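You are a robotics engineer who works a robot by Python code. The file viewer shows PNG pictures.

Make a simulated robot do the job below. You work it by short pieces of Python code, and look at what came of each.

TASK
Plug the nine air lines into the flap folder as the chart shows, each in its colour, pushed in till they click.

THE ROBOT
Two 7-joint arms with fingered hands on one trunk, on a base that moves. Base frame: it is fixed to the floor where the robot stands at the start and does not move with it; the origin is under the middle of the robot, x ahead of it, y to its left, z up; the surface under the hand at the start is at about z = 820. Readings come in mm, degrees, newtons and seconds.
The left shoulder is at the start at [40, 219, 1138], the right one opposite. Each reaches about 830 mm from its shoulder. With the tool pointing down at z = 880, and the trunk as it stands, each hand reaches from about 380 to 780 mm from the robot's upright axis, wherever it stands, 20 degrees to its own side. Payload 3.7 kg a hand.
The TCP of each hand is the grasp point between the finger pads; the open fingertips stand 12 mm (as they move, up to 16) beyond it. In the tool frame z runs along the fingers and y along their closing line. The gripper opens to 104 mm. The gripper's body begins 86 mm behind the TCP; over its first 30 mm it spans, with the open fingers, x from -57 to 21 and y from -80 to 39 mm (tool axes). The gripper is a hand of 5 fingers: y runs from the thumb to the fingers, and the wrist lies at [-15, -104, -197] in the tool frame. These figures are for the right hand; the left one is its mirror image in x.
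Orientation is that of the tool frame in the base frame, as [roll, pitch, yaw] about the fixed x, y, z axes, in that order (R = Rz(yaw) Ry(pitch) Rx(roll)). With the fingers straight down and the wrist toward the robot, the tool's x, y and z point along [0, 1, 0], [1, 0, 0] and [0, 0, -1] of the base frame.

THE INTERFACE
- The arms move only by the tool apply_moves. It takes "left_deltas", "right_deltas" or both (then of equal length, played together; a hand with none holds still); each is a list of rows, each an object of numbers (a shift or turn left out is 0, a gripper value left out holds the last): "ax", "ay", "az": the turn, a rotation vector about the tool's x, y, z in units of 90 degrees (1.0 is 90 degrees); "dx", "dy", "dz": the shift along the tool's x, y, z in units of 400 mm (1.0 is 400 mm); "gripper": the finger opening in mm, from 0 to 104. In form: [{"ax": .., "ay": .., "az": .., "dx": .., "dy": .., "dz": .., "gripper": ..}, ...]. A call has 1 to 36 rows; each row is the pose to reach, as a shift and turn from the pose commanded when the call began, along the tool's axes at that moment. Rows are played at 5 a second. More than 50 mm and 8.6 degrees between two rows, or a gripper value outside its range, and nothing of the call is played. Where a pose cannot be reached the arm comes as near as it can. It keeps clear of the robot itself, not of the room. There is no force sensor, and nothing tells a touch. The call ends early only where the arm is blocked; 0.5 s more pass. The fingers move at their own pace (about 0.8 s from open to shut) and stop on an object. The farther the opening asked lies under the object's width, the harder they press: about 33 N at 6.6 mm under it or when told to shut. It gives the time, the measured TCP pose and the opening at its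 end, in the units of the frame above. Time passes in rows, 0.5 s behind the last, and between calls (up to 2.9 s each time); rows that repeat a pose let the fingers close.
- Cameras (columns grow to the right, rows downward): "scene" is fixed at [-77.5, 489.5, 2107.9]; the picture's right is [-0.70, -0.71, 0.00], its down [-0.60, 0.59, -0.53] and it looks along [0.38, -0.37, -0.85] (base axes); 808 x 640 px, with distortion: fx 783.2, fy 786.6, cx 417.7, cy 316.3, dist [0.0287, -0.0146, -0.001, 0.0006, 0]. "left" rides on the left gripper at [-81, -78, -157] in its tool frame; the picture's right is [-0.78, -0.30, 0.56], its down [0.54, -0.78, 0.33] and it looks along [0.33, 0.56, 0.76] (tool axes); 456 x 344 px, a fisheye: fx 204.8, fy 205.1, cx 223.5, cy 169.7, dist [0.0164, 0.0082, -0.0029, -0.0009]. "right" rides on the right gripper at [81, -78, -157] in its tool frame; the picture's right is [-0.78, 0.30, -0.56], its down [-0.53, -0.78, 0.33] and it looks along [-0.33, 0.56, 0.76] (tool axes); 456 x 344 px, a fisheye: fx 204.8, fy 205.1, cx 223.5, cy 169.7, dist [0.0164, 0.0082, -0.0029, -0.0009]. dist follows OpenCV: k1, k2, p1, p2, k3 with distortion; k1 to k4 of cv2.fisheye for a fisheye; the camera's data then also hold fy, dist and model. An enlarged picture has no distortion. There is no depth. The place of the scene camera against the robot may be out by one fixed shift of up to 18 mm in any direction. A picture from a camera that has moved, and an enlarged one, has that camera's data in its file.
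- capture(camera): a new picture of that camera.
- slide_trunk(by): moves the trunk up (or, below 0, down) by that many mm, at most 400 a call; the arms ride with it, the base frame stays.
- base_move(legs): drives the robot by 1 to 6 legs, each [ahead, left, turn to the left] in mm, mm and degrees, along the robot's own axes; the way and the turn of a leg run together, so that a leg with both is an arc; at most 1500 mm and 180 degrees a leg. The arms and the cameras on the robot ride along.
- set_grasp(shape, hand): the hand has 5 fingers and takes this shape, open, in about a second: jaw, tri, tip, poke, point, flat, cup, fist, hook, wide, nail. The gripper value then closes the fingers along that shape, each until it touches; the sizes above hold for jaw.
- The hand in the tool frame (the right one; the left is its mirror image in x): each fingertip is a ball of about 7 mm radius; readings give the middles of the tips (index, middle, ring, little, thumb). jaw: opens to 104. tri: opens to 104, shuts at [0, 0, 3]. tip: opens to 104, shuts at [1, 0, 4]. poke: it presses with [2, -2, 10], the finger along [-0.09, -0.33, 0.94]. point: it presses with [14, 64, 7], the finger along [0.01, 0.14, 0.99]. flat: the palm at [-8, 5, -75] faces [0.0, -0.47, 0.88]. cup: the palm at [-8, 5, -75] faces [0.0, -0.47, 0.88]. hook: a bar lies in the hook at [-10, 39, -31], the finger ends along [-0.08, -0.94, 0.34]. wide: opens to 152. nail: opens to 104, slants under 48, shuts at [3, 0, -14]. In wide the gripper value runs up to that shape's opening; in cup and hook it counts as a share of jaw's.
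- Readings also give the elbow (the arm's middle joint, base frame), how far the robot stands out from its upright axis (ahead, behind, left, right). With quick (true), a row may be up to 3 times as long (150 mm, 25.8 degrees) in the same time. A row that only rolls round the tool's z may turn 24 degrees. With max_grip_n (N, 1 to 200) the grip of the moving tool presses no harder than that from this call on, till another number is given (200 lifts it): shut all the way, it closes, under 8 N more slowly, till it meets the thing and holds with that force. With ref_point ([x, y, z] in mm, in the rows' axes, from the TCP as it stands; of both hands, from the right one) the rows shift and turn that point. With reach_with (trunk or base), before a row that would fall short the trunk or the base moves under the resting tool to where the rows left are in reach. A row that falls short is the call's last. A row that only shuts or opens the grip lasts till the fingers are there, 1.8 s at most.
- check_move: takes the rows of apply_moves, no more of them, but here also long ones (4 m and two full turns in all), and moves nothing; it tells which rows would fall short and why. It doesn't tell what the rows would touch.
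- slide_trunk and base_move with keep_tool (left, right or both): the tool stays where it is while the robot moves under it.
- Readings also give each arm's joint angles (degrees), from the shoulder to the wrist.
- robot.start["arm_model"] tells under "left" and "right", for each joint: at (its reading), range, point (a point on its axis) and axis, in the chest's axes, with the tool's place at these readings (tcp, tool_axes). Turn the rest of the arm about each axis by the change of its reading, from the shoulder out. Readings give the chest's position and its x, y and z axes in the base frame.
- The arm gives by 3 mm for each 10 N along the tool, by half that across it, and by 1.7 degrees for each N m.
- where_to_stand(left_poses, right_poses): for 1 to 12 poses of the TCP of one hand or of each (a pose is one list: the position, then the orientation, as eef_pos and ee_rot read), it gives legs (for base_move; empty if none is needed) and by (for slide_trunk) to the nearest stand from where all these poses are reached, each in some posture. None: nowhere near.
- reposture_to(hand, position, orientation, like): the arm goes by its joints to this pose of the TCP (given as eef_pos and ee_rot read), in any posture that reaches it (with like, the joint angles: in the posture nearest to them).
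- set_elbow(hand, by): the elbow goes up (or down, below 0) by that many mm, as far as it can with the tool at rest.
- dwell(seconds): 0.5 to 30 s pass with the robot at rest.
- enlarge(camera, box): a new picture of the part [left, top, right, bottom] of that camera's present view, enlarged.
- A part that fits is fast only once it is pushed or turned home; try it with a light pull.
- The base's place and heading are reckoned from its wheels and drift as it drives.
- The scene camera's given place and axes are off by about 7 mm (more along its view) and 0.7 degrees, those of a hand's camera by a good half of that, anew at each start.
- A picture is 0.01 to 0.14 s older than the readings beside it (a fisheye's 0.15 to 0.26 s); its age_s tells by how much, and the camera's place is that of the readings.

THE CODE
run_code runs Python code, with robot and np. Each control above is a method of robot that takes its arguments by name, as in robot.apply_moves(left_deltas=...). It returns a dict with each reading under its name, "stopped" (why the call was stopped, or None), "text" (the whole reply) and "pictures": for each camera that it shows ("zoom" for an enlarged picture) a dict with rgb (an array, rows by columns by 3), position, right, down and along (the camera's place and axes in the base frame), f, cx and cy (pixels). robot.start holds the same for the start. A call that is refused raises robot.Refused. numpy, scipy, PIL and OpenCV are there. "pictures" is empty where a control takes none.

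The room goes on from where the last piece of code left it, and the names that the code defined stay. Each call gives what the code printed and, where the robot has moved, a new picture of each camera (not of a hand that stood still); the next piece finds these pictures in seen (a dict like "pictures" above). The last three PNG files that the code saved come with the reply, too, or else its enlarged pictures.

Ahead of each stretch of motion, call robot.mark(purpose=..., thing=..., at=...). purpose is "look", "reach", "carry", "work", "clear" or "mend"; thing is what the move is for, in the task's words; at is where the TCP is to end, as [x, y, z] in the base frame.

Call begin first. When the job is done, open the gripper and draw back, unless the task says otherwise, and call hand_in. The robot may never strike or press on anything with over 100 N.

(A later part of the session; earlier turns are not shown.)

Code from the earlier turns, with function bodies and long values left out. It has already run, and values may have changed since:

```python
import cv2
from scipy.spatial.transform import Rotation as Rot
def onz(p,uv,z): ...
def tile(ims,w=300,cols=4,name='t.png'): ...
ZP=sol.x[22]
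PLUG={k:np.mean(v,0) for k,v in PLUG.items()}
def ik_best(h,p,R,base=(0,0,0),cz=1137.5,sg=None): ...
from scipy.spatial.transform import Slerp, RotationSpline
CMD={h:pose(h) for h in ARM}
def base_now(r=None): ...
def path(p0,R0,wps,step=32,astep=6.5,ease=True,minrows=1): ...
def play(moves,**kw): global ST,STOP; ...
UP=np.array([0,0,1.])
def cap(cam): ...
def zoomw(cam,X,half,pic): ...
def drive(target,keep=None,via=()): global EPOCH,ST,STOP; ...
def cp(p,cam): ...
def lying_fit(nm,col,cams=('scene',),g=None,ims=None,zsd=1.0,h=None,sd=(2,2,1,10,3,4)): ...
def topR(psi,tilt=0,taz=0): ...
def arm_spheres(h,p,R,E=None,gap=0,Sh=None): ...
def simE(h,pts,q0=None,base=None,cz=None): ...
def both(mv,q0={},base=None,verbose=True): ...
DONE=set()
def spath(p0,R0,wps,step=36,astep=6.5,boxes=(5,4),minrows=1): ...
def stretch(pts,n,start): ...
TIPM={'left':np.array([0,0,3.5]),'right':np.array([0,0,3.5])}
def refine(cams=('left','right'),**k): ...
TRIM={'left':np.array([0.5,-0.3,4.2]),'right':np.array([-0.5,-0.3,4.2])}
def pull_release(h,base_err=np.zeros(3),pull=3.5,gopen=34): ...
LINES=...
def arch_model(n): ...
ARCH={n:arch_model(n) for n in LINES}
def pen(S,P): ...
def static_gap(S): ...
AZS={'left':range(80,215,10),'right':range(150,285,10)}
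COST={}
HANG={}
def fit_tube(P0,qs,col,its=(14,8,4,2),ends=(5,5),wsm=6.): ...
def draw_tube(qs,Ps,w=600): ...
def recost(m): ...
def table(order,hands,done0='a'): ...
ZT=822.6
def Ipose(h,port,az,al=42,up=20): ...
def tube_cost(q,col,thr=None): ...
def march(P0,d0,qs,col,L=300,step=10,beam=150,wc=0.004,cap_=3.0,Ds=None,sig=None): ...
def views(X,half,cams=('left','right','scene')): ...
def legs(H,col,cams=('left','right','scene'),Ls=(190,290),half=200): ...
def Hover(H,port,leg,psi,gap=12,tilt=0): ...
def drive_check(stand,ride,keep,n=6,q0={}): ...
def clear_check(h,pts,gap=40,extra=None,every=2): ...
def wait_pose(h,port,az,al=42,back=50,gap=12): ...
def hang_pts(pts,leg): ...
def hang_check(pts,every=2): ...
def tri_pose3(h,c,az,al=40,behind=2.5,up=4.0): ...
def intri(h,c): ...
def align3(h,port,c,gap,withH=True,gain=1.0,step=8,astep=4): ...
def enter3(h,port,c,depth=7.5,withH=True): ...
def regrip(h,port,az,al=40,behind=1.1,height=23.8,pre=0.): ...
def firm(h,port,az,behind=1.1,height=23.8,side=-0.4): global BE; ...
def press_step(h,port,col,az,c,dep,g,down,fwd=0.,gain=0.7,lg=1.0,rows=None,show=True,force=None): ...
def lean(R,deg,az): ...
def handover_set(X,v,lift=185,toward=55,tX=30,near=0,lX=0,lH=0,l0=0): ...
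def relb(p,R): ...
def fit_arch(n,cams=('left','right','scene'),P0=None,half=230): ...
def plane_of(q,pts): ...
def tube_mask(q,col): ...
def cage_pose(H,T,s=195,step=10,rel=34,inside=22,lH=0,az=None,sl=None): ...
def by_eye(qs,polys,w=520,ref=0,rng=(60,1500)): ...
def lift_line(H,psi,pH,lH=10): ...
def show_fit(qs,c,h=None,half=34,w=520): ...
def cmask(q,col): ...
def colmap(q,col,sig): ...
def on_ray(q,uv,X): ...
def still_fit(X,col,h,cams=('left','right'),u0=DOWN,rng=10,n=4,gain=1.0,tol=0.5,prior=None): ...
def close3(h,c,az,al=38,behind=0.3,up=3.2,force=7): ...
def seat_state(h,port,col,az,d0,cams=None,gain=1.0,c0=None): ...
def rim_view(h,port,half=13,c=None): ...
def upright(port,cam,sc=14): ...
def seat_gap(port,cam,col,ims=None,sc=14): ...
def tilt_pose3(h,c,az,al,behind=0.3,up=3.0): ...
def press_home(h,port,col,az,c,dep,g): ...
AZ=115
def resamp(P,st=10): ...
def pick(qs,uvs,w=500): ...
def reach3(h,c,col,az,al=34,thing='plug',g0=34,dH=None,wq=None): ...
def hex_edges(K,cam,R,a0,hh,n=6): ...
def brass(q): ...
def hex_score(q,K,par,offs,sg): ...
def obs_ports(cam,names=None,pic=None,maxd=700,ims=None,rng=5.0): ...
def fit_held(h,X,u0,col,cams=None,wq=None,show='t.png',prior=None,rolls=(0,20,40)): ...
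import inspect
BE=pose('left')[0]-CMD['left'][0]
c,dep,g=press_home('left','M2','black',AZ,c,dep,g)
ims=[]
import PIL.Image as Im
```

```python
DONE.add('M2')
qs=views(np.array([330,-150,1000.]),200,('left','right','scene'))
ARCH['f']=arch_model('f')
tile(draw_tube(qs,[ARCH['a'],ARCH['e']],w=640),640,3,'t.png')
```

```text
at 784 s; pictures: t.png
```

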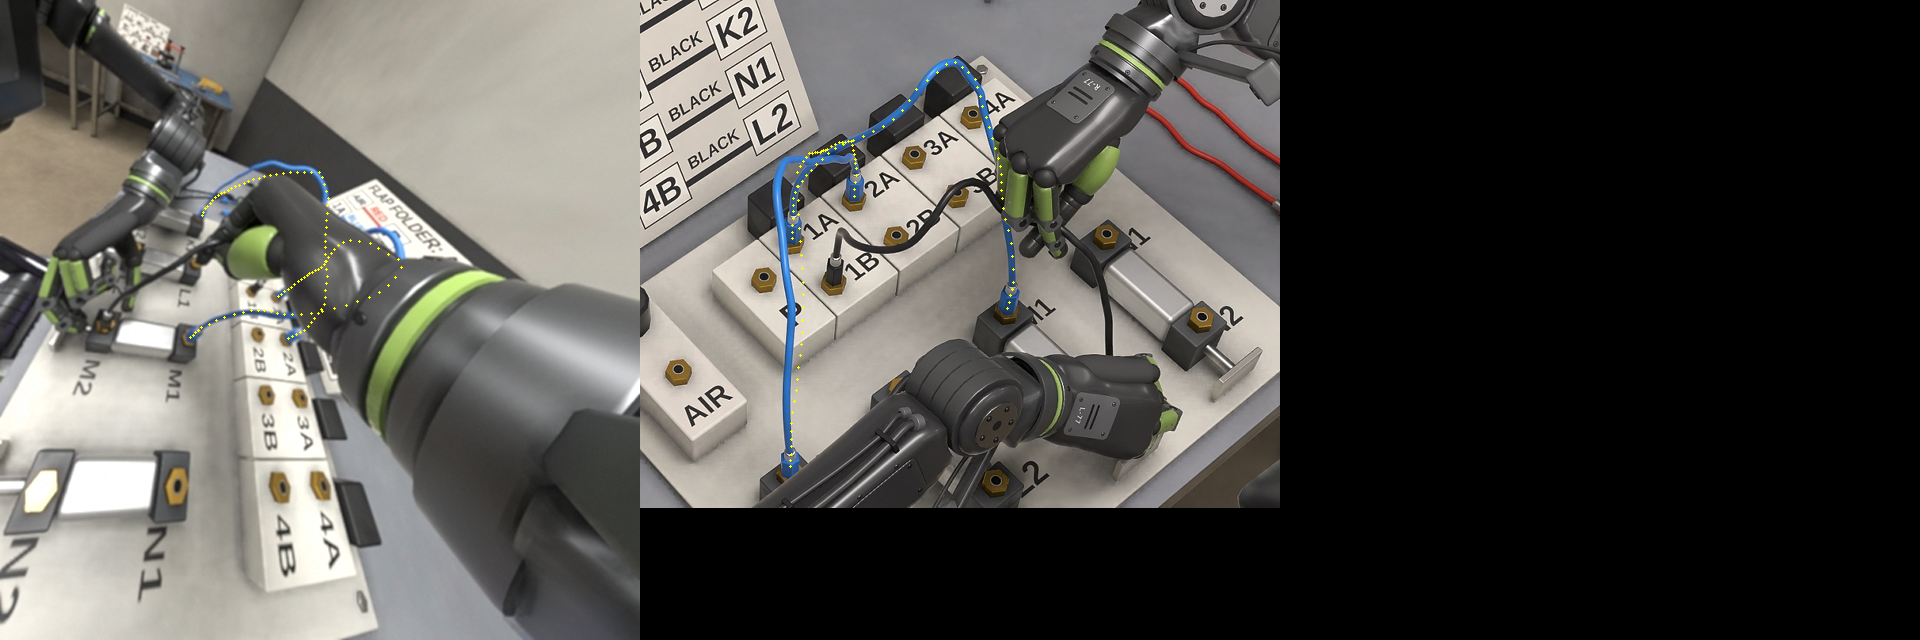

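```python
recost('f')
print(AZS)
for n in 'hgcbdi':
    for hh in 'lr':
        table(n,hh,'aef')
print()
import itertools
def best(n,h,done):
    return sum(min(sum(COST[p,h,az][m] for m in done)+COST[p,h,az]['static'] for az in AZS[h])+sum(HANG[p,m] for m in done) for p in LINES[n][:2])
res=[]
for order in itertools.permutations('hgcbdi'):
    done=set('aef'); tot=0; hs=''
    for n in order:
        opts={'l':best(n,'left',done),'r':best(n,'right',done)}
        k=min(opts,key=opts.get); tot+=opts[k]; hs+=k; done.add(n)
    res.append((round(tot,1),''.join(order),hs))
res.sort(); print(res[:25])
```

```text
{'left': range(80, 215, 10), 'right': range(150, 285, 10)}
h 3B left hang 0.0 80:18 90:4 100:3 110:5 120:4 130:3 140:3 150:1 160:1 170:2 180:4 190:5 200:1 210:0
h N1 left hang 0.0 80:5 90:7 100:5 110:6 120:1 130:3 140:3 150:2 160:0 170:0 180:0 190:0 200:0 210:0
h 3B right hang 0.0 150:1 160:0 170:0 180:0 190:0 200:0 210:0 220:0 230:0 240:0 250:0 260:0 270:0 280:0
h N1 right hang 0.0 150:0 160:0 170:0 180:0 190:0 200:0 210:0 220:0 230:0 240:0 250:0 260:0 270:0 280:0
g 3A left hang 0.0 80:3 90:3 100:17 110:35 120:42 130:21 140:3 150:1 160:4 170:5 180:31 190:3 200:1 210:0
g N2 left hang 0.0 80:3 90:2 100:3 110:1 120:0 130:0 140:0 150:0 160:0 170:0 180:0 190:0 200:0 210:0
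g 3A right hang 0.0 150:1 160:0 170:0 180:0 190:0 200:0 210:0 220:0 230:0 240:0 250:0 260:0 270:0 280:0
g N2 right hang 0.0 150:0 160:0 170:0 180:0 190:0 200:0 210:0 220:0 230:0 240:0 250:0 260:0 270:0 280:0
c 4A left hang 0.0 80:0 90:0 100:0 110:23 120:20 130:9 140:7 150:3 160:39 170:6 180:1 190:0 200:0 210:0
c L1 left hang 0.0 80:0 90:2 100:3 110:1 120:0 130:0 140:0 150:0 160:0 170:0 180:0 190:0 200:0 210:0
c 4A right hang 0.0 150:0 160:0 170:0 180:0 190:0 200:0 210:0 220:0 230:0 240:0 250:0 260:0 270:0 280:0
c L1 right hang 0.0 150:0 160:0 170:0 180:0 190:1 200:3 210:2 220:1 230:1 240:3 250:2 260:2 270:1 280:0
b 2B left hang 0.4 80:20 90:13 100:21 110:48 120:48 130:25 140:7 150:3 160:0 170:0 180:1 190:2 200:10 210:9
b K2 left hang 0.0 80:0 90:0 100:0 110:0 120:0 130:0 140:0 150:0 160:0 170:0 180:0 190:0 200:0 210:0
b 2B right hang 0.4 150:3 160:11 170:1 180:1 190:1 200:1 210:0 220:0 230:0 240:0 250:0 260:0 270:0 280:0
b K2 right hang 0.0 150:0 160:0 170:0 180:0 190:0 200:0 210:0 220:0 230:0 240:0 250:2 260:2 270:2 280:0
d 4B left hang 0.0 80:0 90:2 100:5 110:58 120:10 130:5 140:9 150:11 160:5 170:1 180:0 190:0 200:0 210:0
d L2 left hang 0.0 80:0 90:0 100:0 110:0 120:0 130:0 140:0 150:0 160:0 170:0 180:0 190:0 200:0 210:0
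d 4B right hang 0.0 150:0 160:0 170:0 180:0 190:0 200:0 210:0 220:0 230:0 240:0 250:0 260:0 270:0 280:0
d L2 right hang 0.0 150:0 160:0 170:0 180:0 190:0 200:0 210:0 220:0 230:0 240:1 250:2 260:1 270:2 280:3
i AIR left hang 0.0 80:0 90:0 100:0 110:0 120:0 130:0 140:0 150:0 160:0 170:0 180:0 190:1 200:1 210:1
i P left hang 0.0 80:0 90:0 100:0 110:0 120:0 130:0 140:0 150:4 160:33 170:45 180:12 190:5 200:9 210:15
i AIR right hang 0.0 150:1 160:2 170:2 180:1 190:1 200:3 210:4 220:10 230:13 240:5 250:5 260:0 270:0 280:0
i P right hang 0.0 150:0 160:2 170:11 180:44 190:98 200:29 210:10 220:22 230:45 240:40 250:24 260:16 270:25 280:14

[(np.float64(1.9), 'hgcbdi', 'lrrlrl'), (np.float64(1.9), 'hgcbid', 'lrrllr'), (np.float64(1.9), 'hgcibd', 'lrrllr'), (np.float64(1.9), 'hgicbd', 'lrlrlr'), (np.float64(1.9), 'higcbd', 'llrrlr'), (np.float64(1.9), 'ihgcbd', 'llrrlr'), (np.float64(2.0), 'hgcdbi', 'lrrrll'), (np.float64(2.0), 'hgcdib', 'lrrrll'), (np.float64(2.0), 'hgcidb', 'lrrlrl'), (np.float64(2.0), 'hgicdb', 'lrlrrl'), (np.float64(2.0), 'higcdb', 'llrrrl'), (np.float64(2.0), 'ihgcdb', 'llrrrl'), (np.float64(2.4), 'hdgcbi', 'lrrrll'), (np.float64(2.4), 'hdgcib', 'lrrrll'), (np.float64(2.4), 'hdgicb', 'lrrlrl'), (np.float64(2.4), 'hdigcb', 'lrlrrl'), (np.float64(2.4), 'hgdcbi', 'lrrrll'), (np.float64(2.4), 'hgdcib', 'lrrrll'), (np.float64(2.4), 'hgdicb', 'lrrlrl'), (np.float64(2.4), 'hgidcb', 'lrlrrl'), (np.float64(2.4), 'hidgcb', 'llrrrl'), (np.float64(2.4), 'higdcb', 'llrrrl'), (np.float64(2.4), 'ihdgcb', 'llrrrl'), (np.float64(2.4), 'ihgdcb', 'llrrrl'), (np.float64(2.8), 'dhgcbi', 'lrrrll')]
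at 784 s; pictures: none, as the robot has not moved
```

```python
q=zoomw('scene',np.array([560,230,825.]),260,cap('scene'))[1]
Im.fromarray(cv2.resize(q['rgb'],None,fx=1.5,fy=1.5,interpolation=cv2.INTER_CUBIC)).save('t.png')
```

```text
at 784 s; pictures: t.png
```

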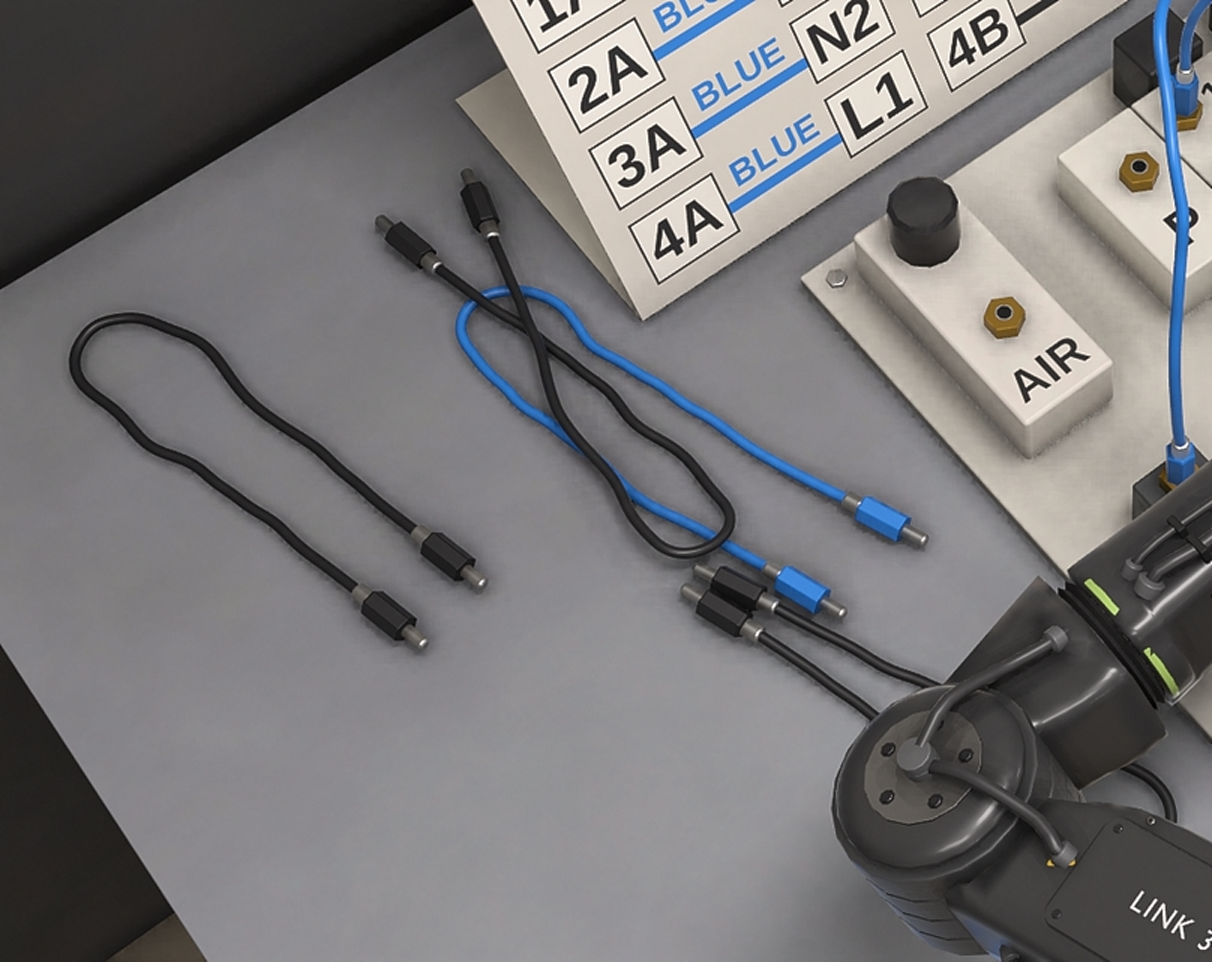

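```python
k=1/1.5
pts={'kA1':((447,556),(478,581)),'kA2':((388,615),(418,642)),'kB1':((408,243),(383,222)),'kB2':((480,204),(468,175)),'bLA1':((881,519),(919,538)),'bLA2':((802,591),(838,611)),'kC1':((737,589),(703,573)),'kC2':((720,614),(690,594))}
ims=[]
for nm,(a,b) in pts.items():
    A=onz(q,np.array(a)*k,ZP); B=onz(q,np.array(b)*k,ZP); d=B-A
    g=np.array([A[0],A[1],np.degrees(np.arctan2(d[1],d[0]))])
    cc=lying_fit(nm,'blue' if nm[0]=='b' else 'black',g=g,ims=ims)
tile(ims,400,4,'t.png')
qs_=cp(cap('scene'),'scene')
for uv in [(50,368),(222,638),(580,49),(135,505)]: print(uv,onz(qs_,np.array(uv,float),ZT).round())
for uv in [(642,319),(457,100)]: print(uv,onz(q,np.array(uv,float)*k,ZT).round())
for uv in [(100,322),(690,552),(500,291)]: print('apex',uv,onz(q,np.array(uv,float)*k,ZT+4).round())
print(base_now(),TIPM,TRIM)
```

```text
kA1 ('scene',) [ 583.3  316.  -172.9] z 829.5 pitch 1.4 roll -3 score 0.86 next [-0.  0.  0.]
kA2 ('scene',) [ 577.8  357.7 -172.7] z 829.5 pitch 1.3 roll -3 score 0.83 next [-0. -0.  0.]
kB1 ('scene',) [748.9 215.4   4.9] z 829.6 pitch 0.7 roll 16 score 0.88 next [-0.  0.  0.]
kB2 ('scene',) [742.2 172.7 -20.2] z 829.5 pitch -1.1 roll 17 score 0.79 next [-0.1  0.   0. ]
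bLA1 ('scene',) [ 441.4  142.  -164.5] z 829.5 pitch 0.1 roll 0 score 1.26 next [-0.  0.  0.]
bLA2 ('scene',) [ 440.8  198.3 -166.9] z 829.5 pitch 0.1 roll -1 score 1.25 next [-0. -0.  0.]
kC1 ('scene',) [463.2 221.2  17.4] z 829.5 pitch 0.4 roll 1 score 0.83 next [-0.  0.  0.]
kC2 ('scene',) [458.  235.2  12.8] z 829.5 pitch -0.8 roll 3 score 0.73 next [ 0.  0. -0.]
(50, 368) [897. 486. 823.]
(222, 638) [297. 545. 823.]
(580, 49) [ 770. -901.  823.]
(135, 505) [567. 522. 823.]
(642, 319) [626. 152. 823.]
(457, 100) [815. 135. 823.]
apex (100, 322) [831. 365. 827.]
apex (690, 552) [498. 225. 827.]
apex (500, 291) [693. 198. 827.]
(array([-110.3,    7.5,   -4.3]), 1127.0) {'left': array([ 0.3, -0.3,  4. ]), 'right': array([0. , 0. , 3.5])} {'left': array([ 0.5, -0.3,  4.2]), 'right': array([-0.5, -0.3,  4.2])}
at 784 s; pictures: t.png
```

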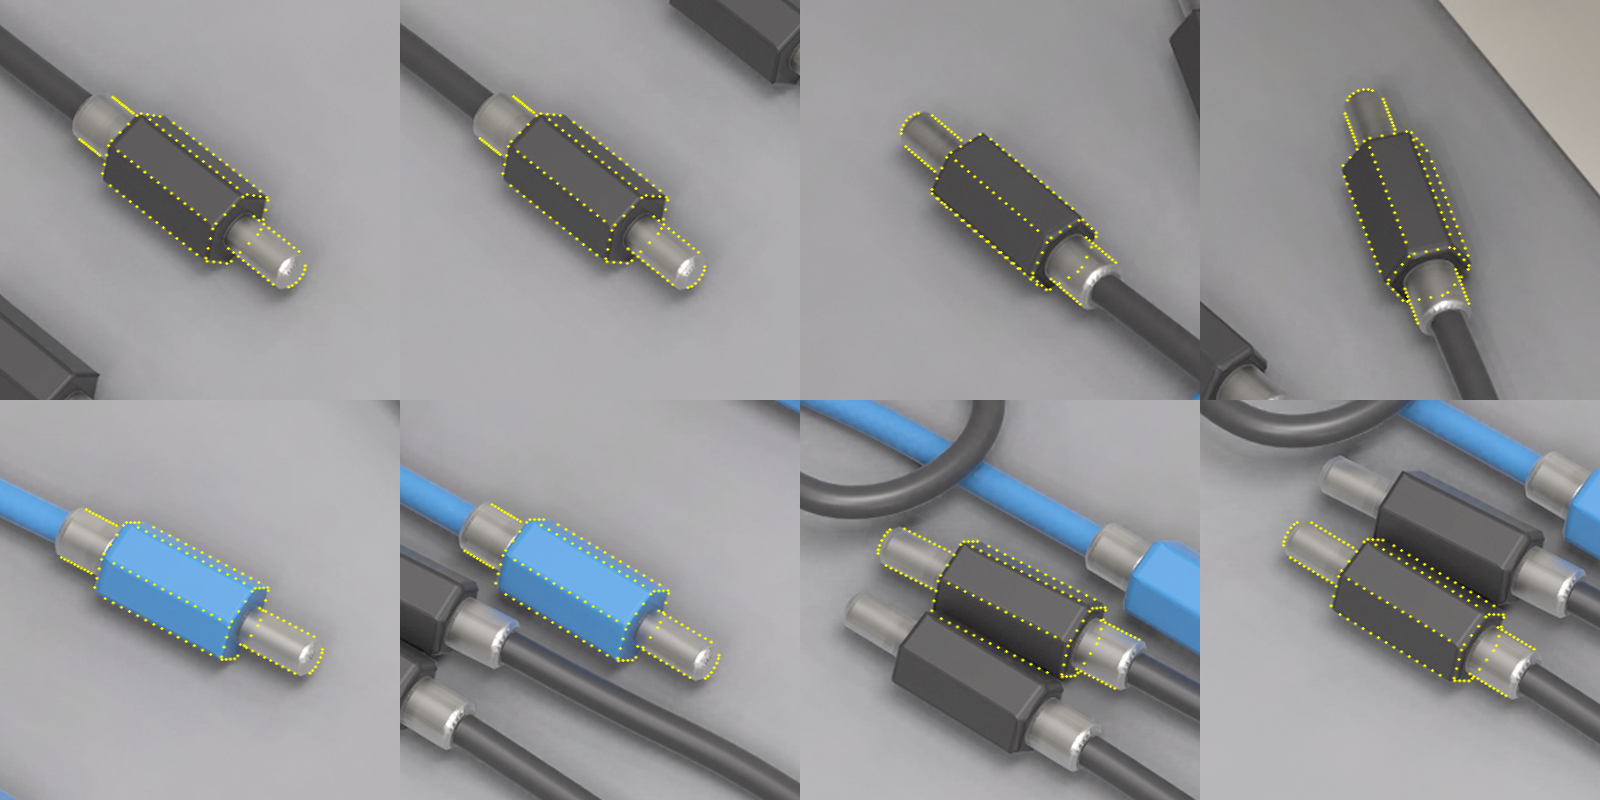

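```python
LEG_L=np.array([220,515.])
def stand_search2(poses,xs=range(-180,81,40),ys=range(-100,501,50),hs=range(-60,46,15),top=6,near=None):
    out=[]
    for x in xs:
        for y in ys:
            if x>55+0.087*y or np.hypot(x-LEG_L[0],y-LEG_L[1])<315 or np.hypot(x-100,y+810)<325: continue
            for hd in hs:
                m=[]
                for h,p,R in poses:
                    m.append(ik_best(h,p,R,(x,y,hd),sg=-1)[0])
                    if m[-1]<3: break
                if len(m)==len(poses) and min(m)>=3: out.append((min(m)-(0.01*np.hypot(x-near[0],y-near[1]) if near is not None else 0),(x,y,hd),np.round(m).astype(int).tolist()))
    out.sort(key=lambda o:-o[0])
    for o in out[:top]: print(o[1],o[2])
    return out
import time
t0=time.time()
for nm,X,kw in [('kB1','left',dict(lX=10,lH=10,l0=10)),('kB1','left',dict(lX=0,lH=0,l0=0)),('kA1','right',dict(lX=10,lH=10,l0=0)),('kA2','left',dict(lX=0,lH=0,l0=0))]:
    hs_=handover_set(X,PLUG[nm],**kw); print(nm,X,kw,[ (round(static_gap(arm_spheres(h,p,R,None,28))),p.round().tolist()) for h,p,R in hs_])
    o=stand_search2(hs_,near=(-110,0)); print(time.time()-t0)
```

```text
kB1 left {'lX': 10, 'lH': 10, 'l0': 10} [(7, [749.0, 216.0, 834.0]), (24, [696.0, 211.0, 1018.0]), (105, [528.0, 211.0, 873.0]), (224, [563.0, 214.0, 1153.0])]
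0.15140700340270996
kB1 left {'lX': 0, 'lH': 0, 'l0': 0} [(-4, [749.0, 215.0, 834.0]), (17, [696.0, 210.0, 1018.0]), (95, [528.0, 211.0, 873.0]), (222, [563.0, 214.0, 1153.0])]
0.2758321762084961
kA1 right {'lX': 10, 'lH': 10, 'l0': 0} [(123, [583.0, 316.0, 833.0]), (168, [636.0, 323.0, 1018.0]), (150, [800.0, 358.0, 873.0]), (179, [765.0, 354.0, 1153.0])]
0.48782873153686523
kA2 left {'lX': 0, 'lH': 0, 'l0': 0} [(124, [578.0, 358.0, 834.0]), (210, [631.0, 365.0, 1018.0]), (68, [798.0, 371.0, 873.0]), (194, [763.0, 366.0, 1153.0])]
1.1636388301849365
at 784 s; pictures: none, as the robot has not moved
```

```python
def pinchL(X,v,h=0.,tilt=0,l0=0,flip=False):
    """tilt>0: wrist leaned toward the plug's tip; l0>0: toward the thumb side"""
    psi=v[2]+(-90 if (X=='left')!=flip else 90); R=lean(topR(psi,tilt,v[2]),l0,psi+180)
    return X,np.array([v[0],v[1],ZP+h])-R@TIPM[X],R
for nm,X,tl,l0 in [('kA1','right',0,0),('kA1','right',15,0),('kA1','right',0,-10),('kA2','right',10,0),('kB1','left',-25,8),('kB1','left',-35,8),('bLA1','right',0,0),('kC2','left',0,0),('kC1','right',0,0)]:
    ps=pinchL(X,PLUG[nm],0,tl,l0); print(nm,X,tl,l0,'static',round(static_gap(arm_spheres(*ps,None,28))))
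    o=stand_search2([ps],top=3,near=(-110,0)); print('   n',len(o))
```

```text
kA1 right 0 0 static 123
(-180, 500, 45) [38]
(-180, 450, 45) [35]
(-180, 400, 45) [32]
   n 62
kA1 right 15 0 static 129
(-180, 500, 30) [34]
(-140, 500, 15) [34]
(-180, 450, 30) [33]
   n 81
kA1 right 0 -10 static 112
(-180, 500, 45) [40]
(-180, 450, 45) [39]
(-140, 500, 45) [36]
   n 74
kA2 right 10 0 static 166
(-180, 500, 30) [31]
(-180, 500, 45) [29]
(-100, 500, 15) [28]
   n 60
kB1 left -25 8 static 2
(20, 250, -45) [60]
(20, 200, -45) [60]
(60, 150, -30) [60]
   n 110
kB1 left -35 8 static 0
(-20, 300, -45) [65]
(-20, 250, -45) [64]
(20, 200, -30) [64]
   n 146
bLA1 right 0 0 static 68
(-180, 500, 45) [40]
(-180, 450, 45) [39]
(-140, 500, 30) [38]
   n 229
kC2 left 0 0 static 135
(-180, 250, -30) [63]
(-180, 400, -45) [64]
(-140, 200, -15) [62]
   n 392
kC1 right 0 0 static 93
(-60, -50, 45) [62]
(-100, 0, 45) [59]
(-60, 50, 30) [59]
   n 226
at 784 s; pictures: none, as the robot has not moved
```

```python
res=[]
for order in itertools.permutations('hgcbd'):
    for hs in itertools.product('lr',repeat=5):
        done=set('aef'); tot=[]
        for n,k in zip(order,hs):
            tot.append(best(n,{'l':'left','r':'right'}[k],done)); done.add(n)
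        res.append((round(sum(tot),1),''.join(order),''.join(hs),np.round(tot,1).tolist()))
res.sort()
for nr in range(0,5):
    print(nr,[r for r in res if r[2].count('r')==nr][:4])
table('hgcbd','lllll','aef')
print()
table('hgcbd','rrrrr','aef')
```

```text
0 [(np.float64(5.5), 'hcbdg', 'lllll', [0.0, 0.0, 1.9, 0.4, 3.2]), (np.float64(5.5), 'hcdgb', 'lllll', [0.0, 0.0, 0.4, 3.1, 2.0]), (np.float64(5.5), 'hdcgb', 'lllll', [0.0, 0.4, 0.0, 3.1, 2.0]), (np.float64(5.6), 'hcdbg', 'lllll', [0.0, 0.0, 0.4, 2.0, 3.2])]
1 [(np.float64(3.9), 'hgcbd', 'lrlll', [0.0, 0.0, 1.2, 1.9, 0.8]), (np.float64(4.0), 'hgcdb', 'lrlll', [0.0, 0.0, 1.2, 0.8, 2.0]), (np.float64(4.7), 'hcbgd', 'lllrl', [0.0, 0.0, 1.9, 2.0, 0.8]), (np.float64(4.7), 'hcgbd', 'llrll', [0.0, 0.0, 2.0, 1.9, 0.8])]
2 [(np.float64(2.7), 'hgcbd', 'lrrll', [0.0, 0.0, 0.0, 1.9, 0.8]), (np.float64(2.8), 'hdgcb', 'llrrl', [0.0, 0.4, 0.0, 0.4, 2.0]), (np.float64(2.8), 'hgcdb', 'lrrll', [0.0, 0.0, 0.0, 0.8, 2.0]), (np.float64(3.1), 'hgcbd', 'lrllr', [0.0, 0.0, 1.2, 1.9, 0.0])]
3 [(np.float64(1.9), 'hgcbd', 'lrrlr', [0.0, 0.0, 0.0, 1.9, 0.0]), (np.float64(2.0), 'hgcdb', 'lrrrl', [0.0, 0.0, 0.0, 0.0, 2.0]), (np.float64(2.4), 'hdgcb', 'lrrrl', [0.0, 0.0, 0.0, 0.4, 2.0]), (np.float64(2.4), 'hgdcb', 'lrrrl', [0.0, 0.0, 0.0, 0.4, 2.0])]
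4 [(np.float64(1.9), 'hgcbd', 'rrrlr', [0.0, 0.0, 0.0, 1.9, 0.0]), (np.float64(2.0), 'hgcdb', 'rrrrl', [0.0, 0.0, 0.0, 0.0, 2.0]), (np.float64(2.4), 'hdgcb', 'rrrrl', [0.0, 0.0, 0.0, 0.4, 2.0]), (np.float64(2.4), 'hgdcb', 'rrrrl', [0.0, 0.0, 0.0, 0.4, 2.0])]
h 3B left hang 0.0 80:18 90:4 100:3 110:5 120:4 130:3 140:3 150:1 160:1 170:2 180:4 190:5 200:1 210:0
h N1 left hang 0.0 80:5 90:7 100:5 110:6 120:1 130:3 140:3 150:2 160:0 170:0 180:0 190:0 200:0 210:0
g 3A left hang 0.0 80:3 90:3 100:22 110:53 120:54 130:34 140:12 150:4 160:5 170:10 180:36 190:10 200:31 210:48
g N2 left hang 0.0 80:3 90:2 100:3 110:1 120:0 130:0 140:0 150:0 160:0 170:0 180:0 190:0 200:0 210:0
c 4A left hang 0.0 80:10 90:13 100:25 110:72 120:68 130:33 140:26 150:39 160:58 170:7 180:1 190:6 200:9 210:4
c L1 left hang 0.0 80:0 90:2 100:3 110:1 120:0 130:0 140:0 150:0 160:0 170:0 180:0 190:0 200:0 210:0
b 2B left hang 0.4 80:20 90:13 100:21 110:48 120:48 130:26 140:8 150:4 160:2 170:2 180:2 190:2 200:11 210:30
b K2 left hang 0.0 80:0 90:0 100:0 110:0 120:0 130:0 140:0 150:0 160:0 170:0 180:0 190:0 200:0 210:0
d 4B left hang 0.0 80:44 90:22 100:26 110:107 120:64 130:31 140:17 150:13 160:6 170:2 180:1 190:5 200:12 210:2
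d L2 left hang 0.0 80:1 90:3 100:3 110:0 120:0 130:0 140:0 150:0 160:0 170:0 180:0 190:0 200:0 210:0

h 3B right hang 0.0 150:1 160:0 170:0 180:0 190:0 200:0 210:0 220:0 230:0 240:0 250:0 260:0 270:0 280:0
h N1 right hang 0.0 150:0 160:0 170:0 180:0 190:0 200:0 210:0 220:0 230:0 240:0 250:0 260:0 270:0 280:0
g 3A right hang 0.0 150:35 160:9 170:31 180:6 190:2 200:4 210:6 220:13 230:12 240:17 250:6 260:0 270:0 280:0
g N2 right hang 0.0 150:0 160:0 170:0 180:0 190:0 200:0 210:0 220:0 230:0 240:0 250:0 260:0 270:0 280:0
c 4A right hang 0.0 150:10 160:0 170:0 180:0 190:0 200:0 210:0 220:0 230:0 240:0 250:0 260:0 270:0 280:0
c L1 right hang 0.0 150:0 160:0 170:0 180:0 190:1 200:3 210:2 220:1 230:4 240:9 250:9 260:10 270:22 280:6
b 2B right hang 0.4 150:4 160:11 170:3 180:6 190:8 200:34 210:2 220:23 230:45 240:54 250:25 260:22 270:44 280:45
b K2 right hang 0.0 150:0 160:0 170:0 180:0 190:0 200:0 210:0 220:0 230:0 240:0 250:2 260:2 270:2 280:4
d 4B right hang 0.0 150:15 160:0 170:1 180:0 190:0 200:0 210:0 220:0 230:0 240:0 250:0 260:0 270:0 280:0
d L2 right hang 0.0 150:0 160:0 170:0 180:0 190:0 200:0 210:0 220:0 230:0 240:1 250:3 260:2 270:6 280:7
at 784 s; pictures: none, as the robot has not moved
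```

```python
def best2(n,h,done):
    azs=[a for a in AZS[h] if (a<=180 if h=='left' else a>=180)]; o=[]
    for p in LINES[n][:2]:
        cs=[sum(COST[p,h,az][m] for m in done)+COST[p,h,az]['static'] for az in azs]; i=int(np.argmin(cs)); o.append((cs[i]+sum(HANG[p,m] for m in done),azs[i]))
    return o
res=[]
for order in itertools.permutations('hgcbd'):
    for hs in itertools.product('lr',repeat=5):
        asg=dict(zip(order,hs))
        if asg['g']==asg['c']: continue
        br='g' if asg['g']=='r' else 'c'
        blk=[n for n in order if n in 'hbd']
        if not any(asg[n]=='l' and order.index(n)<order.index(br) for n in blk): continue
        if not any(asg[n]=='r' for n in blk): continue
        done=set('aef'); tot=[]
        for n,k in zip(order,hs):
            tot.append(best2(n,{'l':'left','r':'right'}[k],done)); done.add(n)
        res.append((round(sum(x[0] for t in tot for x in t),1),''.join(order),''.join(hs),[[(round(float(x[0]),1),x[1]) for x in t] for t in tot]))
res.sort()
for r in res[:14]: print(r)
print([r for r in res if r[1][0]=='b'][:3])
```

```text
(np.float64(3.9), 'hcbgd', 'rllrr', [[(0.0, 180), (0.0, 180)], [(0.0, 80), (0.0, 130)], [(1.9, 180), (0.0, 80)], [(2.0, 190), (0.0, 180)], [(0.0, 200), (0.0, 180)]])
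(np.float64(4.0), 'hgcbd', 'lrllr', [[(0.9, 160), (0.0, 170)], [(0.0, 260), (0.0, 180)], [(1.2, 180), (0.0, 130)], [(1.9, 180), (0.0, 80)], [(0.0, 200), (0.0, 180)]])
(np.float64(4.1), 'hgcdb', 'lrlrl', [[(0.9, 160), (0.0, 170)], [(0.0, 260), (0.0, 180)], [(1.2, 180), (0.0, 130)], [(0.0, 200), (0.0, 180)], [(2.0, 170), (0.0, 80)]])
(np.float64(4.5), 'bhgcd', 'lrrlr', [[(0.7, 160), (0.0, 80)], [(0.0, 180), (0.0, 180)], [(0.0, 260), (0.0, 180)], [(1.2, 180), (2.6, 180)], [(0.0, 200), (0.0, 180)]])
(np.float64(4.5), 'hbgcd', 'rlrlr', [[(0.0, 180), (0.0, 180)], [(0.7, 160), (0.0, 80)], [(0.0, 260), (0.0, 180)], [(1.2, 180), (2.6, 180)], [(0.0, 200), (0.0, 180)]])
(np.float64(4.7), 'hcbgd', 'rllrl', [[(0.0, 180), (0.0, 180)], [(0.0, 80), (0.0, 130)], [(1.9, 180), (0.0, 80)], [(2.0, 190), (0.0, 180)], [(0.8, 180), (0.0, 120)]])
(np.float64(4.9), 'hcbgd', 'lllrr', [[(0.9, 160), (0.0, 170)], [(0.0, 80), (0.0, 130)], [(1.9, 180), (0.0, 80)], [(2.0, 190), (0.0, 180)], [(0.0, 200), (0.0, 180)]])
(np.float64(4.9), 'hcbgd', 'llrrr', [[(0.9, 160), (0.0, 170)], [(0.0, 80), (0.0, 130)], [(1.9, 180), (0.0, 180)], [(2.0, 190), (0.0, 180)], [(0.0, 200), (0.0, 180)]])
(np.float64(4.9), 'hcgbd', 'llrlr', [[(0.9, 160), (0.0, 170)], [(0.0, 80), (0.0, 130)], [(2.0, 190), (0.0, 180)], [(1.9, 180), (0.0, 80)], [(0.0, 200), (0.0, 180)]])
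(np.float64(5.0), 'hcgdb', 'llrrl', [[(0.9, 160), (0.0, 170)], [(0.0, 80), (0.0, 130)], [(2.0, 190), (0.0, 180)], [(0.0, 200), (0.0, 180)], [(2.0, 170), (0.0, 80)]])
(np.float64(5.0), 'hgcbd', 'lrlrr', [[(0.9, 160), (0.0, 170)], [(0.0, 260), (0.0, 180)], [(1.2, 180), (0.0, 130)], [(2.9, 210), (0.0, 180)], [(0.0, 200), (0.0, 180)]])
(np.float64(5.3), 'bhgcd', 'lrrll', [[(0.7, 160), (0.0, 80)], [(0.0, 180), (0.0, 180)], [(0.0, 260), (0.0, 180)], [(1.2, 180), (2.6, 180)], [(0.8, 180), (0.0, 120)]])
(np.float64(5.3), 'hbgcd', 'rlrll', [[(0.0, 180), (0.0, 180)], [(0.7, 160), (0.0, 80)], [(0.0, 260), (0.0, 180)], [(1.2, 180), (2.6, 180)], [(0.8, 180), (0.0, 120)]])
(np.float64(5.4), 'bhcgd', 'lrlrr', [[(0.7, 160), (0.0, 80)], [(0.0, 180), (0.0, 180)], [(0.0, 80), (2.6, 180)], [(2.0, 190), (0.0, 180)], [(0.0, 200), (0.0, 180)]])
[(np.float64(4.5), 'bhgcd', 'lrrlr', [[(0.7, 160), (0.0, 80)], [(0.0, 180), (0.0, 180)], [(0.0, 260), (0.0, 180)], [(1.2, 180), (2.6, 180)], [(0.0, 200), (0.0, 180)]]), (np.float64(5.3), 'bhgcd', 'lrrll', [[(0.7, 160), (0.0, 80)], [(0.0, 180), (0.0, 180)], [(0.0, 260), (0.0, 180)], [(1.2, 180), (2.6, 180)], [(0.8, 180), (0.0, 120)]]), (np.float64(5.4), 'bhcgd', 'lrlrr', [[(0.7, 160), (0.0, 80)], [(0.0, 180), (0.0, 180)], [(0.0, 80), (2.6, 180)], [(2.0, 190), (0.0, 180)], [(0.0, 200), (0.0, 180)]])]
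at 784 s; pictures: none, as the robot has not moved
```

```python
for r in [r for r in res if r[1][0]=='b' and r[2][0]=='r'][:10]: print(r)
print({k:round(v,1) for k,v in HANG.items() if v>0.2})
table('bhgcd','rrrlr','aef')
```

```text
(np.float64(6.4), 'bhgcd', 'rlrlr', [[(0.4, 230), (0.0, 180)], [(2.2, 160), (0.0, 170)], [(0.0, 260), (0.0, 180)], [(1.2, 180), (2.6, 180)], [(0.0, 200), (0.0, 180)]])
(np.float64(7.2), 'bhcgd', 'rllrr', [[(0.4, 230), (0.0, 180)], [(2.2, 160), (0.0, 170)], [(0.0, 80), (2.6, 180)], [(2.0, 190), (0.0, 180)], [(0.0, 200), (0.0, 180)]])
(np.float64(7.2), 'bhgcd', 'rlrll', [[(0.4, 230), (0.0, 180)], [(2.2, 160), (0.0, 170)], [(0.0, 260), (0.0, 180)], [(1.2, 180), (2.6, 180)], [(0.8, 180), (0.0, 120)]])
(np.float64(7.8), 'bdhcg', 'rlrrl', [[(0.4, 230), (0.0, 180)], [(0.0, 80), (0.0, 120)], [(0.3, 190), (0.0, 180)], [(0.0, 260), (3.9, 220)], [(3.2, 80), (0.0, 130)]])
(np.float64(7.9), 'bhdcg', 'rrlrl', [[(0.4, 230), (0.0, 180)], [(0.0, 180), (0.0, 180)], [(0.4, 180), (0.0, 120)], [(0.0, 260), (3.9, 220)], [(3.2, 80), (0.0, 130)]])
(np.float64(8.0), 'bdhgc', 'rlrlr', [[(0.4, 230), (0.0, 180)], [(0.0, 80), (0.0, 120)], [(0.3, 190), (0.0, 180)], [(3.2, 80), (0.0, 130)], [(0.0, 260), (4.1, 220)]])
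(np.float64(8.0), 'bhcgd', 'rllrl', [[(0.4, 230), (0.0, 180)], [(2.2, 160), (0.0, 170)], [(0.0, 80), (2.6, 180)], [(2.0, 190), (0.0, 180)], [(0.8, 180), (0.0, 120)]])
(np.float64(8.0), 'bhdgc', 'rrllr', [[(0.4, 230), (0.0, 180)], [(0.0, 180), (0.0, 180)], [(0.4, 180), (0.0, 120)], [(3.2, 80), (0.0, 130)], [(0.0, 260), (4.1, 220)]])
(np.float64(8.4), 'bhcdg', 'rlrrl', [[(0.4, 230), (0.0, 180)], [(2.2, 160), (0.0, 170)], [(0.0, 180), (2.7, 180)], [(0.0, 200), (0.0, 180)], [(3.2, 80), (0.0, 130)]])
(np.float64(8.4), 'bhcgd', 'rlrlr', [[(0.4, 230), (0.0, 180)], [(2.2, 160), (0.0, 170)], [(0.0, 180), (2.7, 180)], [(3.2, 80), (0.0, 130)], [(0.0, 200), (0.0, 180)]])
{('2B', 'e'): np.float64(0.4), ('L1', 'b'): np.float64(2.6), ('M1', 'd'): np.float64(4.5), ('1B', 'a'): np.float64(1.9), ('1B', 'e'): np.float64(1.2), ('3B', 'c'): np.float64(3.7), ('3B', 'g'): np.float64(1.9), ('N1', 'g'): np.float64(0.3)}
b 2B right hang 0.4 150:3 160:11 170:1 180:1 190:1 200:1 210:0 220:0 230:0 240:0 250:0 260:0 270:0 280:0
b K2 right hang 0.0 150:0 160:0 170:0 180:0 190:0 200:0 210:0 220:0 230:0 240:0 250:2 260:2 270:2 280:0
h 3B right hang 0.0 150:2 160:0 170:0 180:0 190:0 200:0 210:0 220:0 230:0 240:0 250:0 260:0 270:0 280:0
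h N1 right hang 0.0 150:0 160:0 170:0 180:0 190:0 200:0 210:0 220:0 230:0 240:0 250:0 260:0 270:0 280:0
g 3A right hang 0.0 150:36 160:9 170:31 180:6 190:2 200:4 210:6 220:13 230:12 240:17 250:6 260:0 270:0 280:0
g N2 right hang 0.0 150:0 160:0 170:0 180:0 190:0 200:0 210:0 220:0 230:0 240:0 250:0 260:0 270:0 280:0
c 4A left hang 0.0 80:10 90:13 100:25 110:72 120:71 130:35 140:26 150:39 160:58 170:7 180:1 190:6 200:9 210:4
c L1 left hang 2.6 80:0 90:2 100:3 110:1 120:1 130:1 140:1 150:1 160:2 170:0 180:0 190:0 200:0 210:0
d 4B right hang 0.0 150:15 160:0 170:1 180:0 190:0 200:0 210:0 220:0 230:0 240:0 250:0 260:0 270:0 280:0
d L2 right hang 0.0 150:0 160:0 170:0 180:0 190:0 200:0 210:0 220:0 230:0 240:1 250:3 260:2 270:6 280:7
at 784 s; pictures: none, as the robot has not moved
```

```python
def ss(poses,top=3,near=None,xs=range(-420,61,40),ys=range(-700,401,50),hs=range(-45,46,15)):
    return stand_search2(poses,xs,ys,hs,top,near)
for h,port,az in [('left','4A',180),('left','4B',175),('left','3B',155),('left','2B',165),('left','L1',130),('right','2B',245),('right','K2',200),('right','3A',265),('right','4B',260),('right','L2',190)]:
    print(h,port,az); o=ss([Ipose(h,port,az,36)],near=(-110,-200)); print('  n',len(o),'n>25',sum(min(x[2])>25 for x in o))
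```

```text
left 4A 180
(-300, -250, -30) [64]
(-260, -350, -15) [64]
(-340, -250, -45) [64]
  n 620 n>25 396
left 4B 175
(-340, -100, -45) [65]
(-300, -50, -45) [65]
(-380, -200, -45) [65]
  n 702 n>25 434
left 3B 155
(-260, 50, -45) [66]
(-300, 0, -45) [63]
(-300, -150, -30) [62]
  n 708 n>25 454
left 2B 165
(-300, -50, -30) [65]
(-260, -150, -15) [63]
(-340, 0, -45) [64]
  n 794 n>25 510
left L1 130
(-260, 300, -45) [61]
(-220, 300, -45) [60]
(-260, 250, -45) [60]
  n 853 n>25 418
right 2B 245
(-20, -500, 30) [52]
(-60, -500, 30) [52]
(-100, -550, 45) [51]
  n 445 n>25 203
right K2 200
(-420, -300, 45) [61]
(-420, -200, 30) [59]
(-420, -50, 15) [57]
  n 849 n>25 420
right 3A 265
(-20, -500, 45) [37]
(20, -400, 45) [35]
(-20, -450, 45) [35]
  n 172 n>25 37
right 4B 260
(-20, -500, 30) [41]
(-60, -500, 30) [39]
(-20, -500, 15) [39]
  n 282 n>25 73
right L2 190
(-420, -50, 0) [57]
(-420, 50, 0) [57]
(-420, 0, 0) [57]
  n 950 n>25 454
at 784 s; pictures: none, as the robot has not moved
```

```python
pl,Rl=CMD['left']; pr,Rr=CMD['right']
print(Rr.round(2),Rl.round(2))
tl=relb([540,230,1185],lean(topR(-8),20,172)); tr=relb([560,-170,1195],lean(topR(8),20,188))
PL=[(pl,Rl)]*1+path(pl,Rl,[(pl-Rl[:,2]*60,Rl),(pl-Rl[:,2]*120+np.array([-10,40,90]),Rot.from_matrix(Rl).__mul__(Rot.from_rotvec((Rot.from_matrix(Rl).inv()*Rot.from_matrix(tl[1])).as_rotvec()*0.25)).as_matrix()),tl])
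PR=[(pr,Rr)]*3+path(pr,Rr,[(pr-Rr[:,2]*50,Rr),(pr-Rr[:,2]*70+UP*75,Rr),tr],step=28)
both({'left':PL,'right':PR}); clear_check('left',PL); clear_check('right',PR)
print(robot.where_to_stand(left_poses=[[430,-190,1440]+list(Rot.from_matrix(topR(-40)).as_euler('xyz',degrees=True))])['text'][:600])
```

```text
[[-0.95  0.24 -0.2 ]
 [ 0.16  0.92  0.36]
 [ 0.27  0.31 -0.91]] [[ 0.25 -0.91  0.34]
 [-0.64 -0.42 -0.64]
 [ 0.72 -0.06 -0.69]]
left 27 rows; min margin -9 end 30 jump 12 q [95, 52, -54, 106, 64, -85, 40] elbow [ 172.  448. 1156.]
right 22 rows; min margin 26 end 28 jump 8 q [98, 42, -58, 101, 61, -87, 44] elbow [ 140. -430. 1174.]
  arms gap 58 at row 0 spheres [21, 0] end 220
left (tube, chart/knob, lowest): [(-16, 269, 889), (-40, 297, 922), (-76, 339, 972), (-115, 374, 990), (-143, 380, 994), (-161, 392, 1023), (-175, 392, 1049), (-187, 386, 1066), (-176, 377, 1074), (-166, 358, 1077), (-170, 337, 1079), (-191, 321, 1084), (-222, 313, 1091), (-236, 312, 1096)]
right (tube, chart/knob, lowest): [(1, 313, 999), (4, 322, 1009), (4, 350, 1031), (-39, 384, 1067), (-60, 398, 1082), (-66, 395, 1084), (-75, 390, 1084), (-78, 379, 1084), (-77, 352, 1094), (-62, 321, 1116), (-59, 303, 1114)]
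legs: [[225.0, -150.0, 0.0]]
by: 100.0
at 784 s; pictures: scene
```

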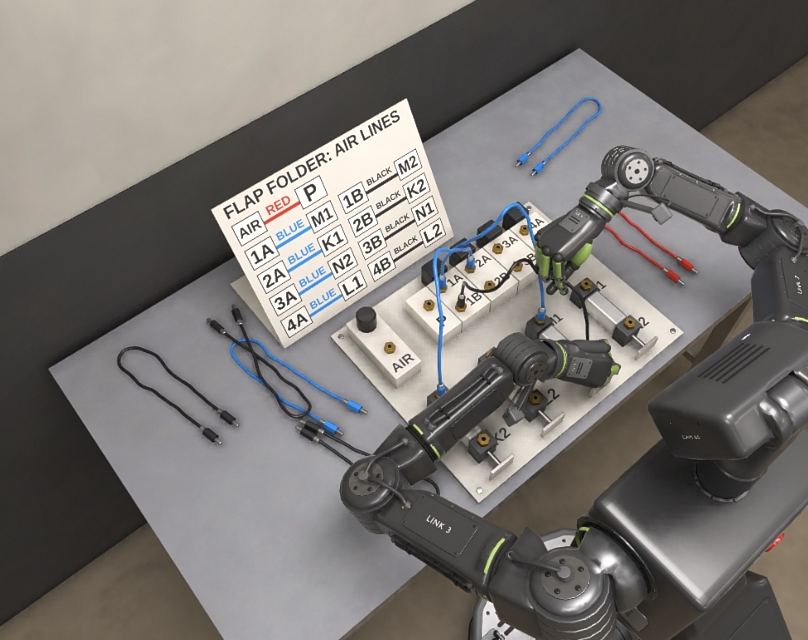

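```python
def mixR(A,B,t): return Slerp([0,1],Rot.from_matrix([A,B]))(t).as_matrix()
print([round(o[2]) for o in simE('left',PL)])
for off,f in [([-10,40,90],0.25),([30,40,90],0.35),([60,40,130],0.4),([40,20,120],0.2),([70,0,140],0.4)]:
    P_=path(pl,Rl,[(pl-Rl[:,2]*55,Rl),(pl-Rl[:,2]*110+np.array(off),mixR(Rl,tl[1],f)),tl]); print(off,f,[round(o[2]) for o in simE('left',P_)]); clear_check('left',P_,every=3)
```

```text
[34, 30, 25, 19, 13, 8, 4, 0, -3, -6, -7, -9, -9, -9, -8, -6, -4, -2, 1, 5, 9, 14, 19, 25, 30, 30, 30]
[-10, 40, 90] 0.25 [30, 25, 19, 13, 8, 4, 1, -3, -5, -7, -8, -9, -8, -7, -6, -4, -1, 2, 5, 10, 14, 19, 25, 30, 30, 30]
left (tube, chart/knob, lowest): [(-40, 296, 922), (-92, 356, 983), (-136, 375, 987), (-161, 388, 1030), (-180, 381, 1062), (-164, 364, 1074), (-167, 334, 1079), (-205, 315, 1087), (-236, 312, 1096)]
[30, 40, 90] 0.35 [30, 25, 20, 16, 13, 10, 7, 5, 2, 0, -2, -3, -3, -3, -2, -1, 1, 4, 8, 12, 16, 21, 26, 31, 33, 33]
left (tube, chart/knob, lowest): [(-39, 297, 921), (-66, 340, 977), (-87, 348, 968), (-108, 353, 1004), (-130, 346, 1041), (-125, 332, 1066), (-137, 310, 1081), (-194, 304, 1096), (-236, 312, 1109)]
[60, 40, 130] 0.4 [30, 25, 21, 17, 14, 12, 10, 8, 7, 7, 6, 5, 5, 5, 5, 6, 8, 10, 12, 16, 19, 23, 28, 32, 36, 36]
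left (tube, chart/knob, lowest): [(-39, 296, 921), (-64, 340, 984), (-79, 346, 1002), (-88, 347, 1041), (-107, 339, 1068), (-118, 325, 1088), (-130, 311, 1101), (-192, 305, 1113), (-236, 312, 1122)]
[40, 20, 120] 0.2 [30, 25, 21, 18, 16, 15, 14, 12, 11, 9, 8, 7, 7, 7, 8, 9, 10, 12, 14, 17, 20, 23, 27, 32, 36, 38]
left (tube, chart/knob, lowest): [(-40, 297, 922), (-71, 348, 1010), (-99, 357, 1075), (-110, 349, 1096), (-132, 338, 1112), (-127, 327, 1123), (-143, 315, 1131), (-195, 307, 1140), (-236, 312, 1148)]
[70, 0, 140] 0.4 [30, 25, 21, 18, 16, 14, 13, 13, 13, 12, 12, 12, 12, 12, 12, 13, 14, 15, 17, 20, 22, 26, 29, 33, 36, 36]
left (tube, chart/knob, lowest): [(-41, 297, 921), (-57, 336, 991), (-66, 352, 1008), (-63, 356, 1044), (-69, 342, 1068), (-107, 321, 1090), (-118, 305, 1103), (-187, 301, 1113), (-236, 312, 1122)]
at 784 s; pictures: none, as the robot has not moved
```

```python
PL=path(pl,Rl,[(pl-Rl[:,2]*55,Rl),(pl-Rl[:,2]*110+np.array([62,5,138]),mixR(Rl,tl[1],0.33)),tl])
PR=[(pr,Rr)]*3+path(pr,Rr,[(pr-Rr[:,2]*50,Rr),(pr-Rr[:,2]*70+UP*75,Rr),tr],step=28)
both({'left':PL,'right':PR})
robot.mark(purpose='clear',thing='black line 1B-M2',at=tr[0].tolist())
play({'left':(PL,34),'right':(PR,46)})
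```

```text
left 26 rows; min margin 11 end 38 jump 10 q [109, 56, -73, 106, 70, -76, 44] elbow [ 147.  462. 1195.]
right 22 rows; min margin 26 end 28 jump 8 q [98, 42, -58, 101, 61, -87, 44] elbow [ 140. -430. 1174.]
  arms gap 66 at row 0 spheres [21, 0] end 220
t 790.3 stopped None
left [ 450.2  188.7 1185.4] err [ 4.2 -6.4  0.4] [ 0.6  0.3 -0.3] gap 33.2 tips [-8.2, 23.8, 4.2] [0.2, -24.8, 3.1] q [91, 50, -49, 106, 62, -88, 37] elbow [180.2, 432.8, 1145.5] cz 1126.1
right [ 436.8 -208.1 1194.2] err [ 0.8 -2.8 -0.8] [-0.   0.1  0.2] gap 46.3 tips [0.3, 30.8, 4.0] [0.0, -30.8, 3.1] q [103, 44, -65, 102, 63, -84, 47] elbow [134.7, -444.5, 1190.4] cz 1126.1
at 790 s; pictures: scene, right, left
```

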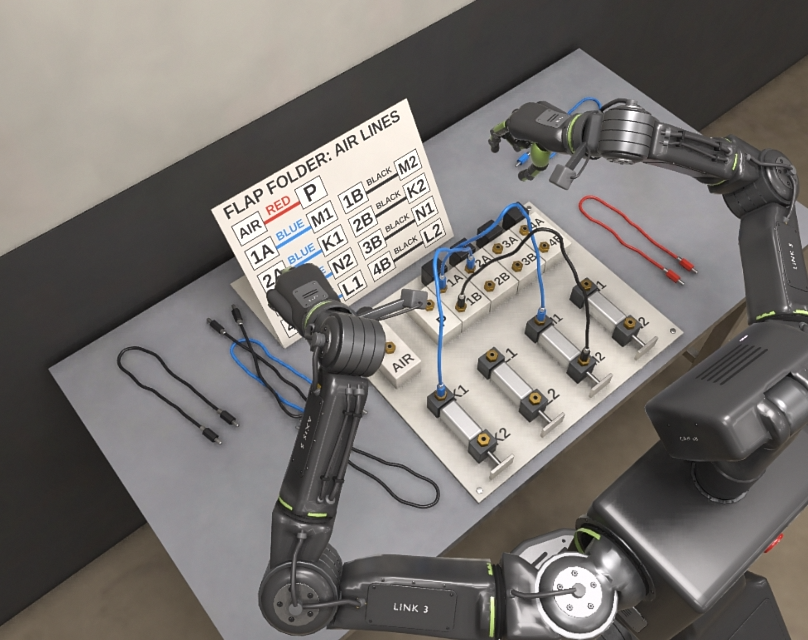

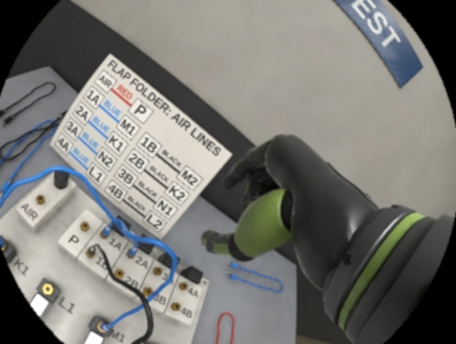

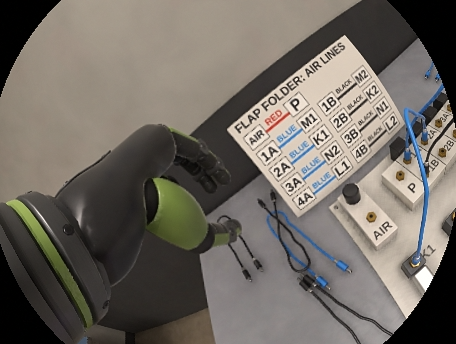

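```python
qs=views(np.array([340,-140,1000.]),190,('scene','right','left')); print([q['rgb'].shape for q in qs])
tile(draw_tube(qs,[ARCH['f']],w=640),640,3,'t.png')
```

```text
[(641, 808, 3), (456, 456, 3)]
at 790 s; pictures: t.png
```

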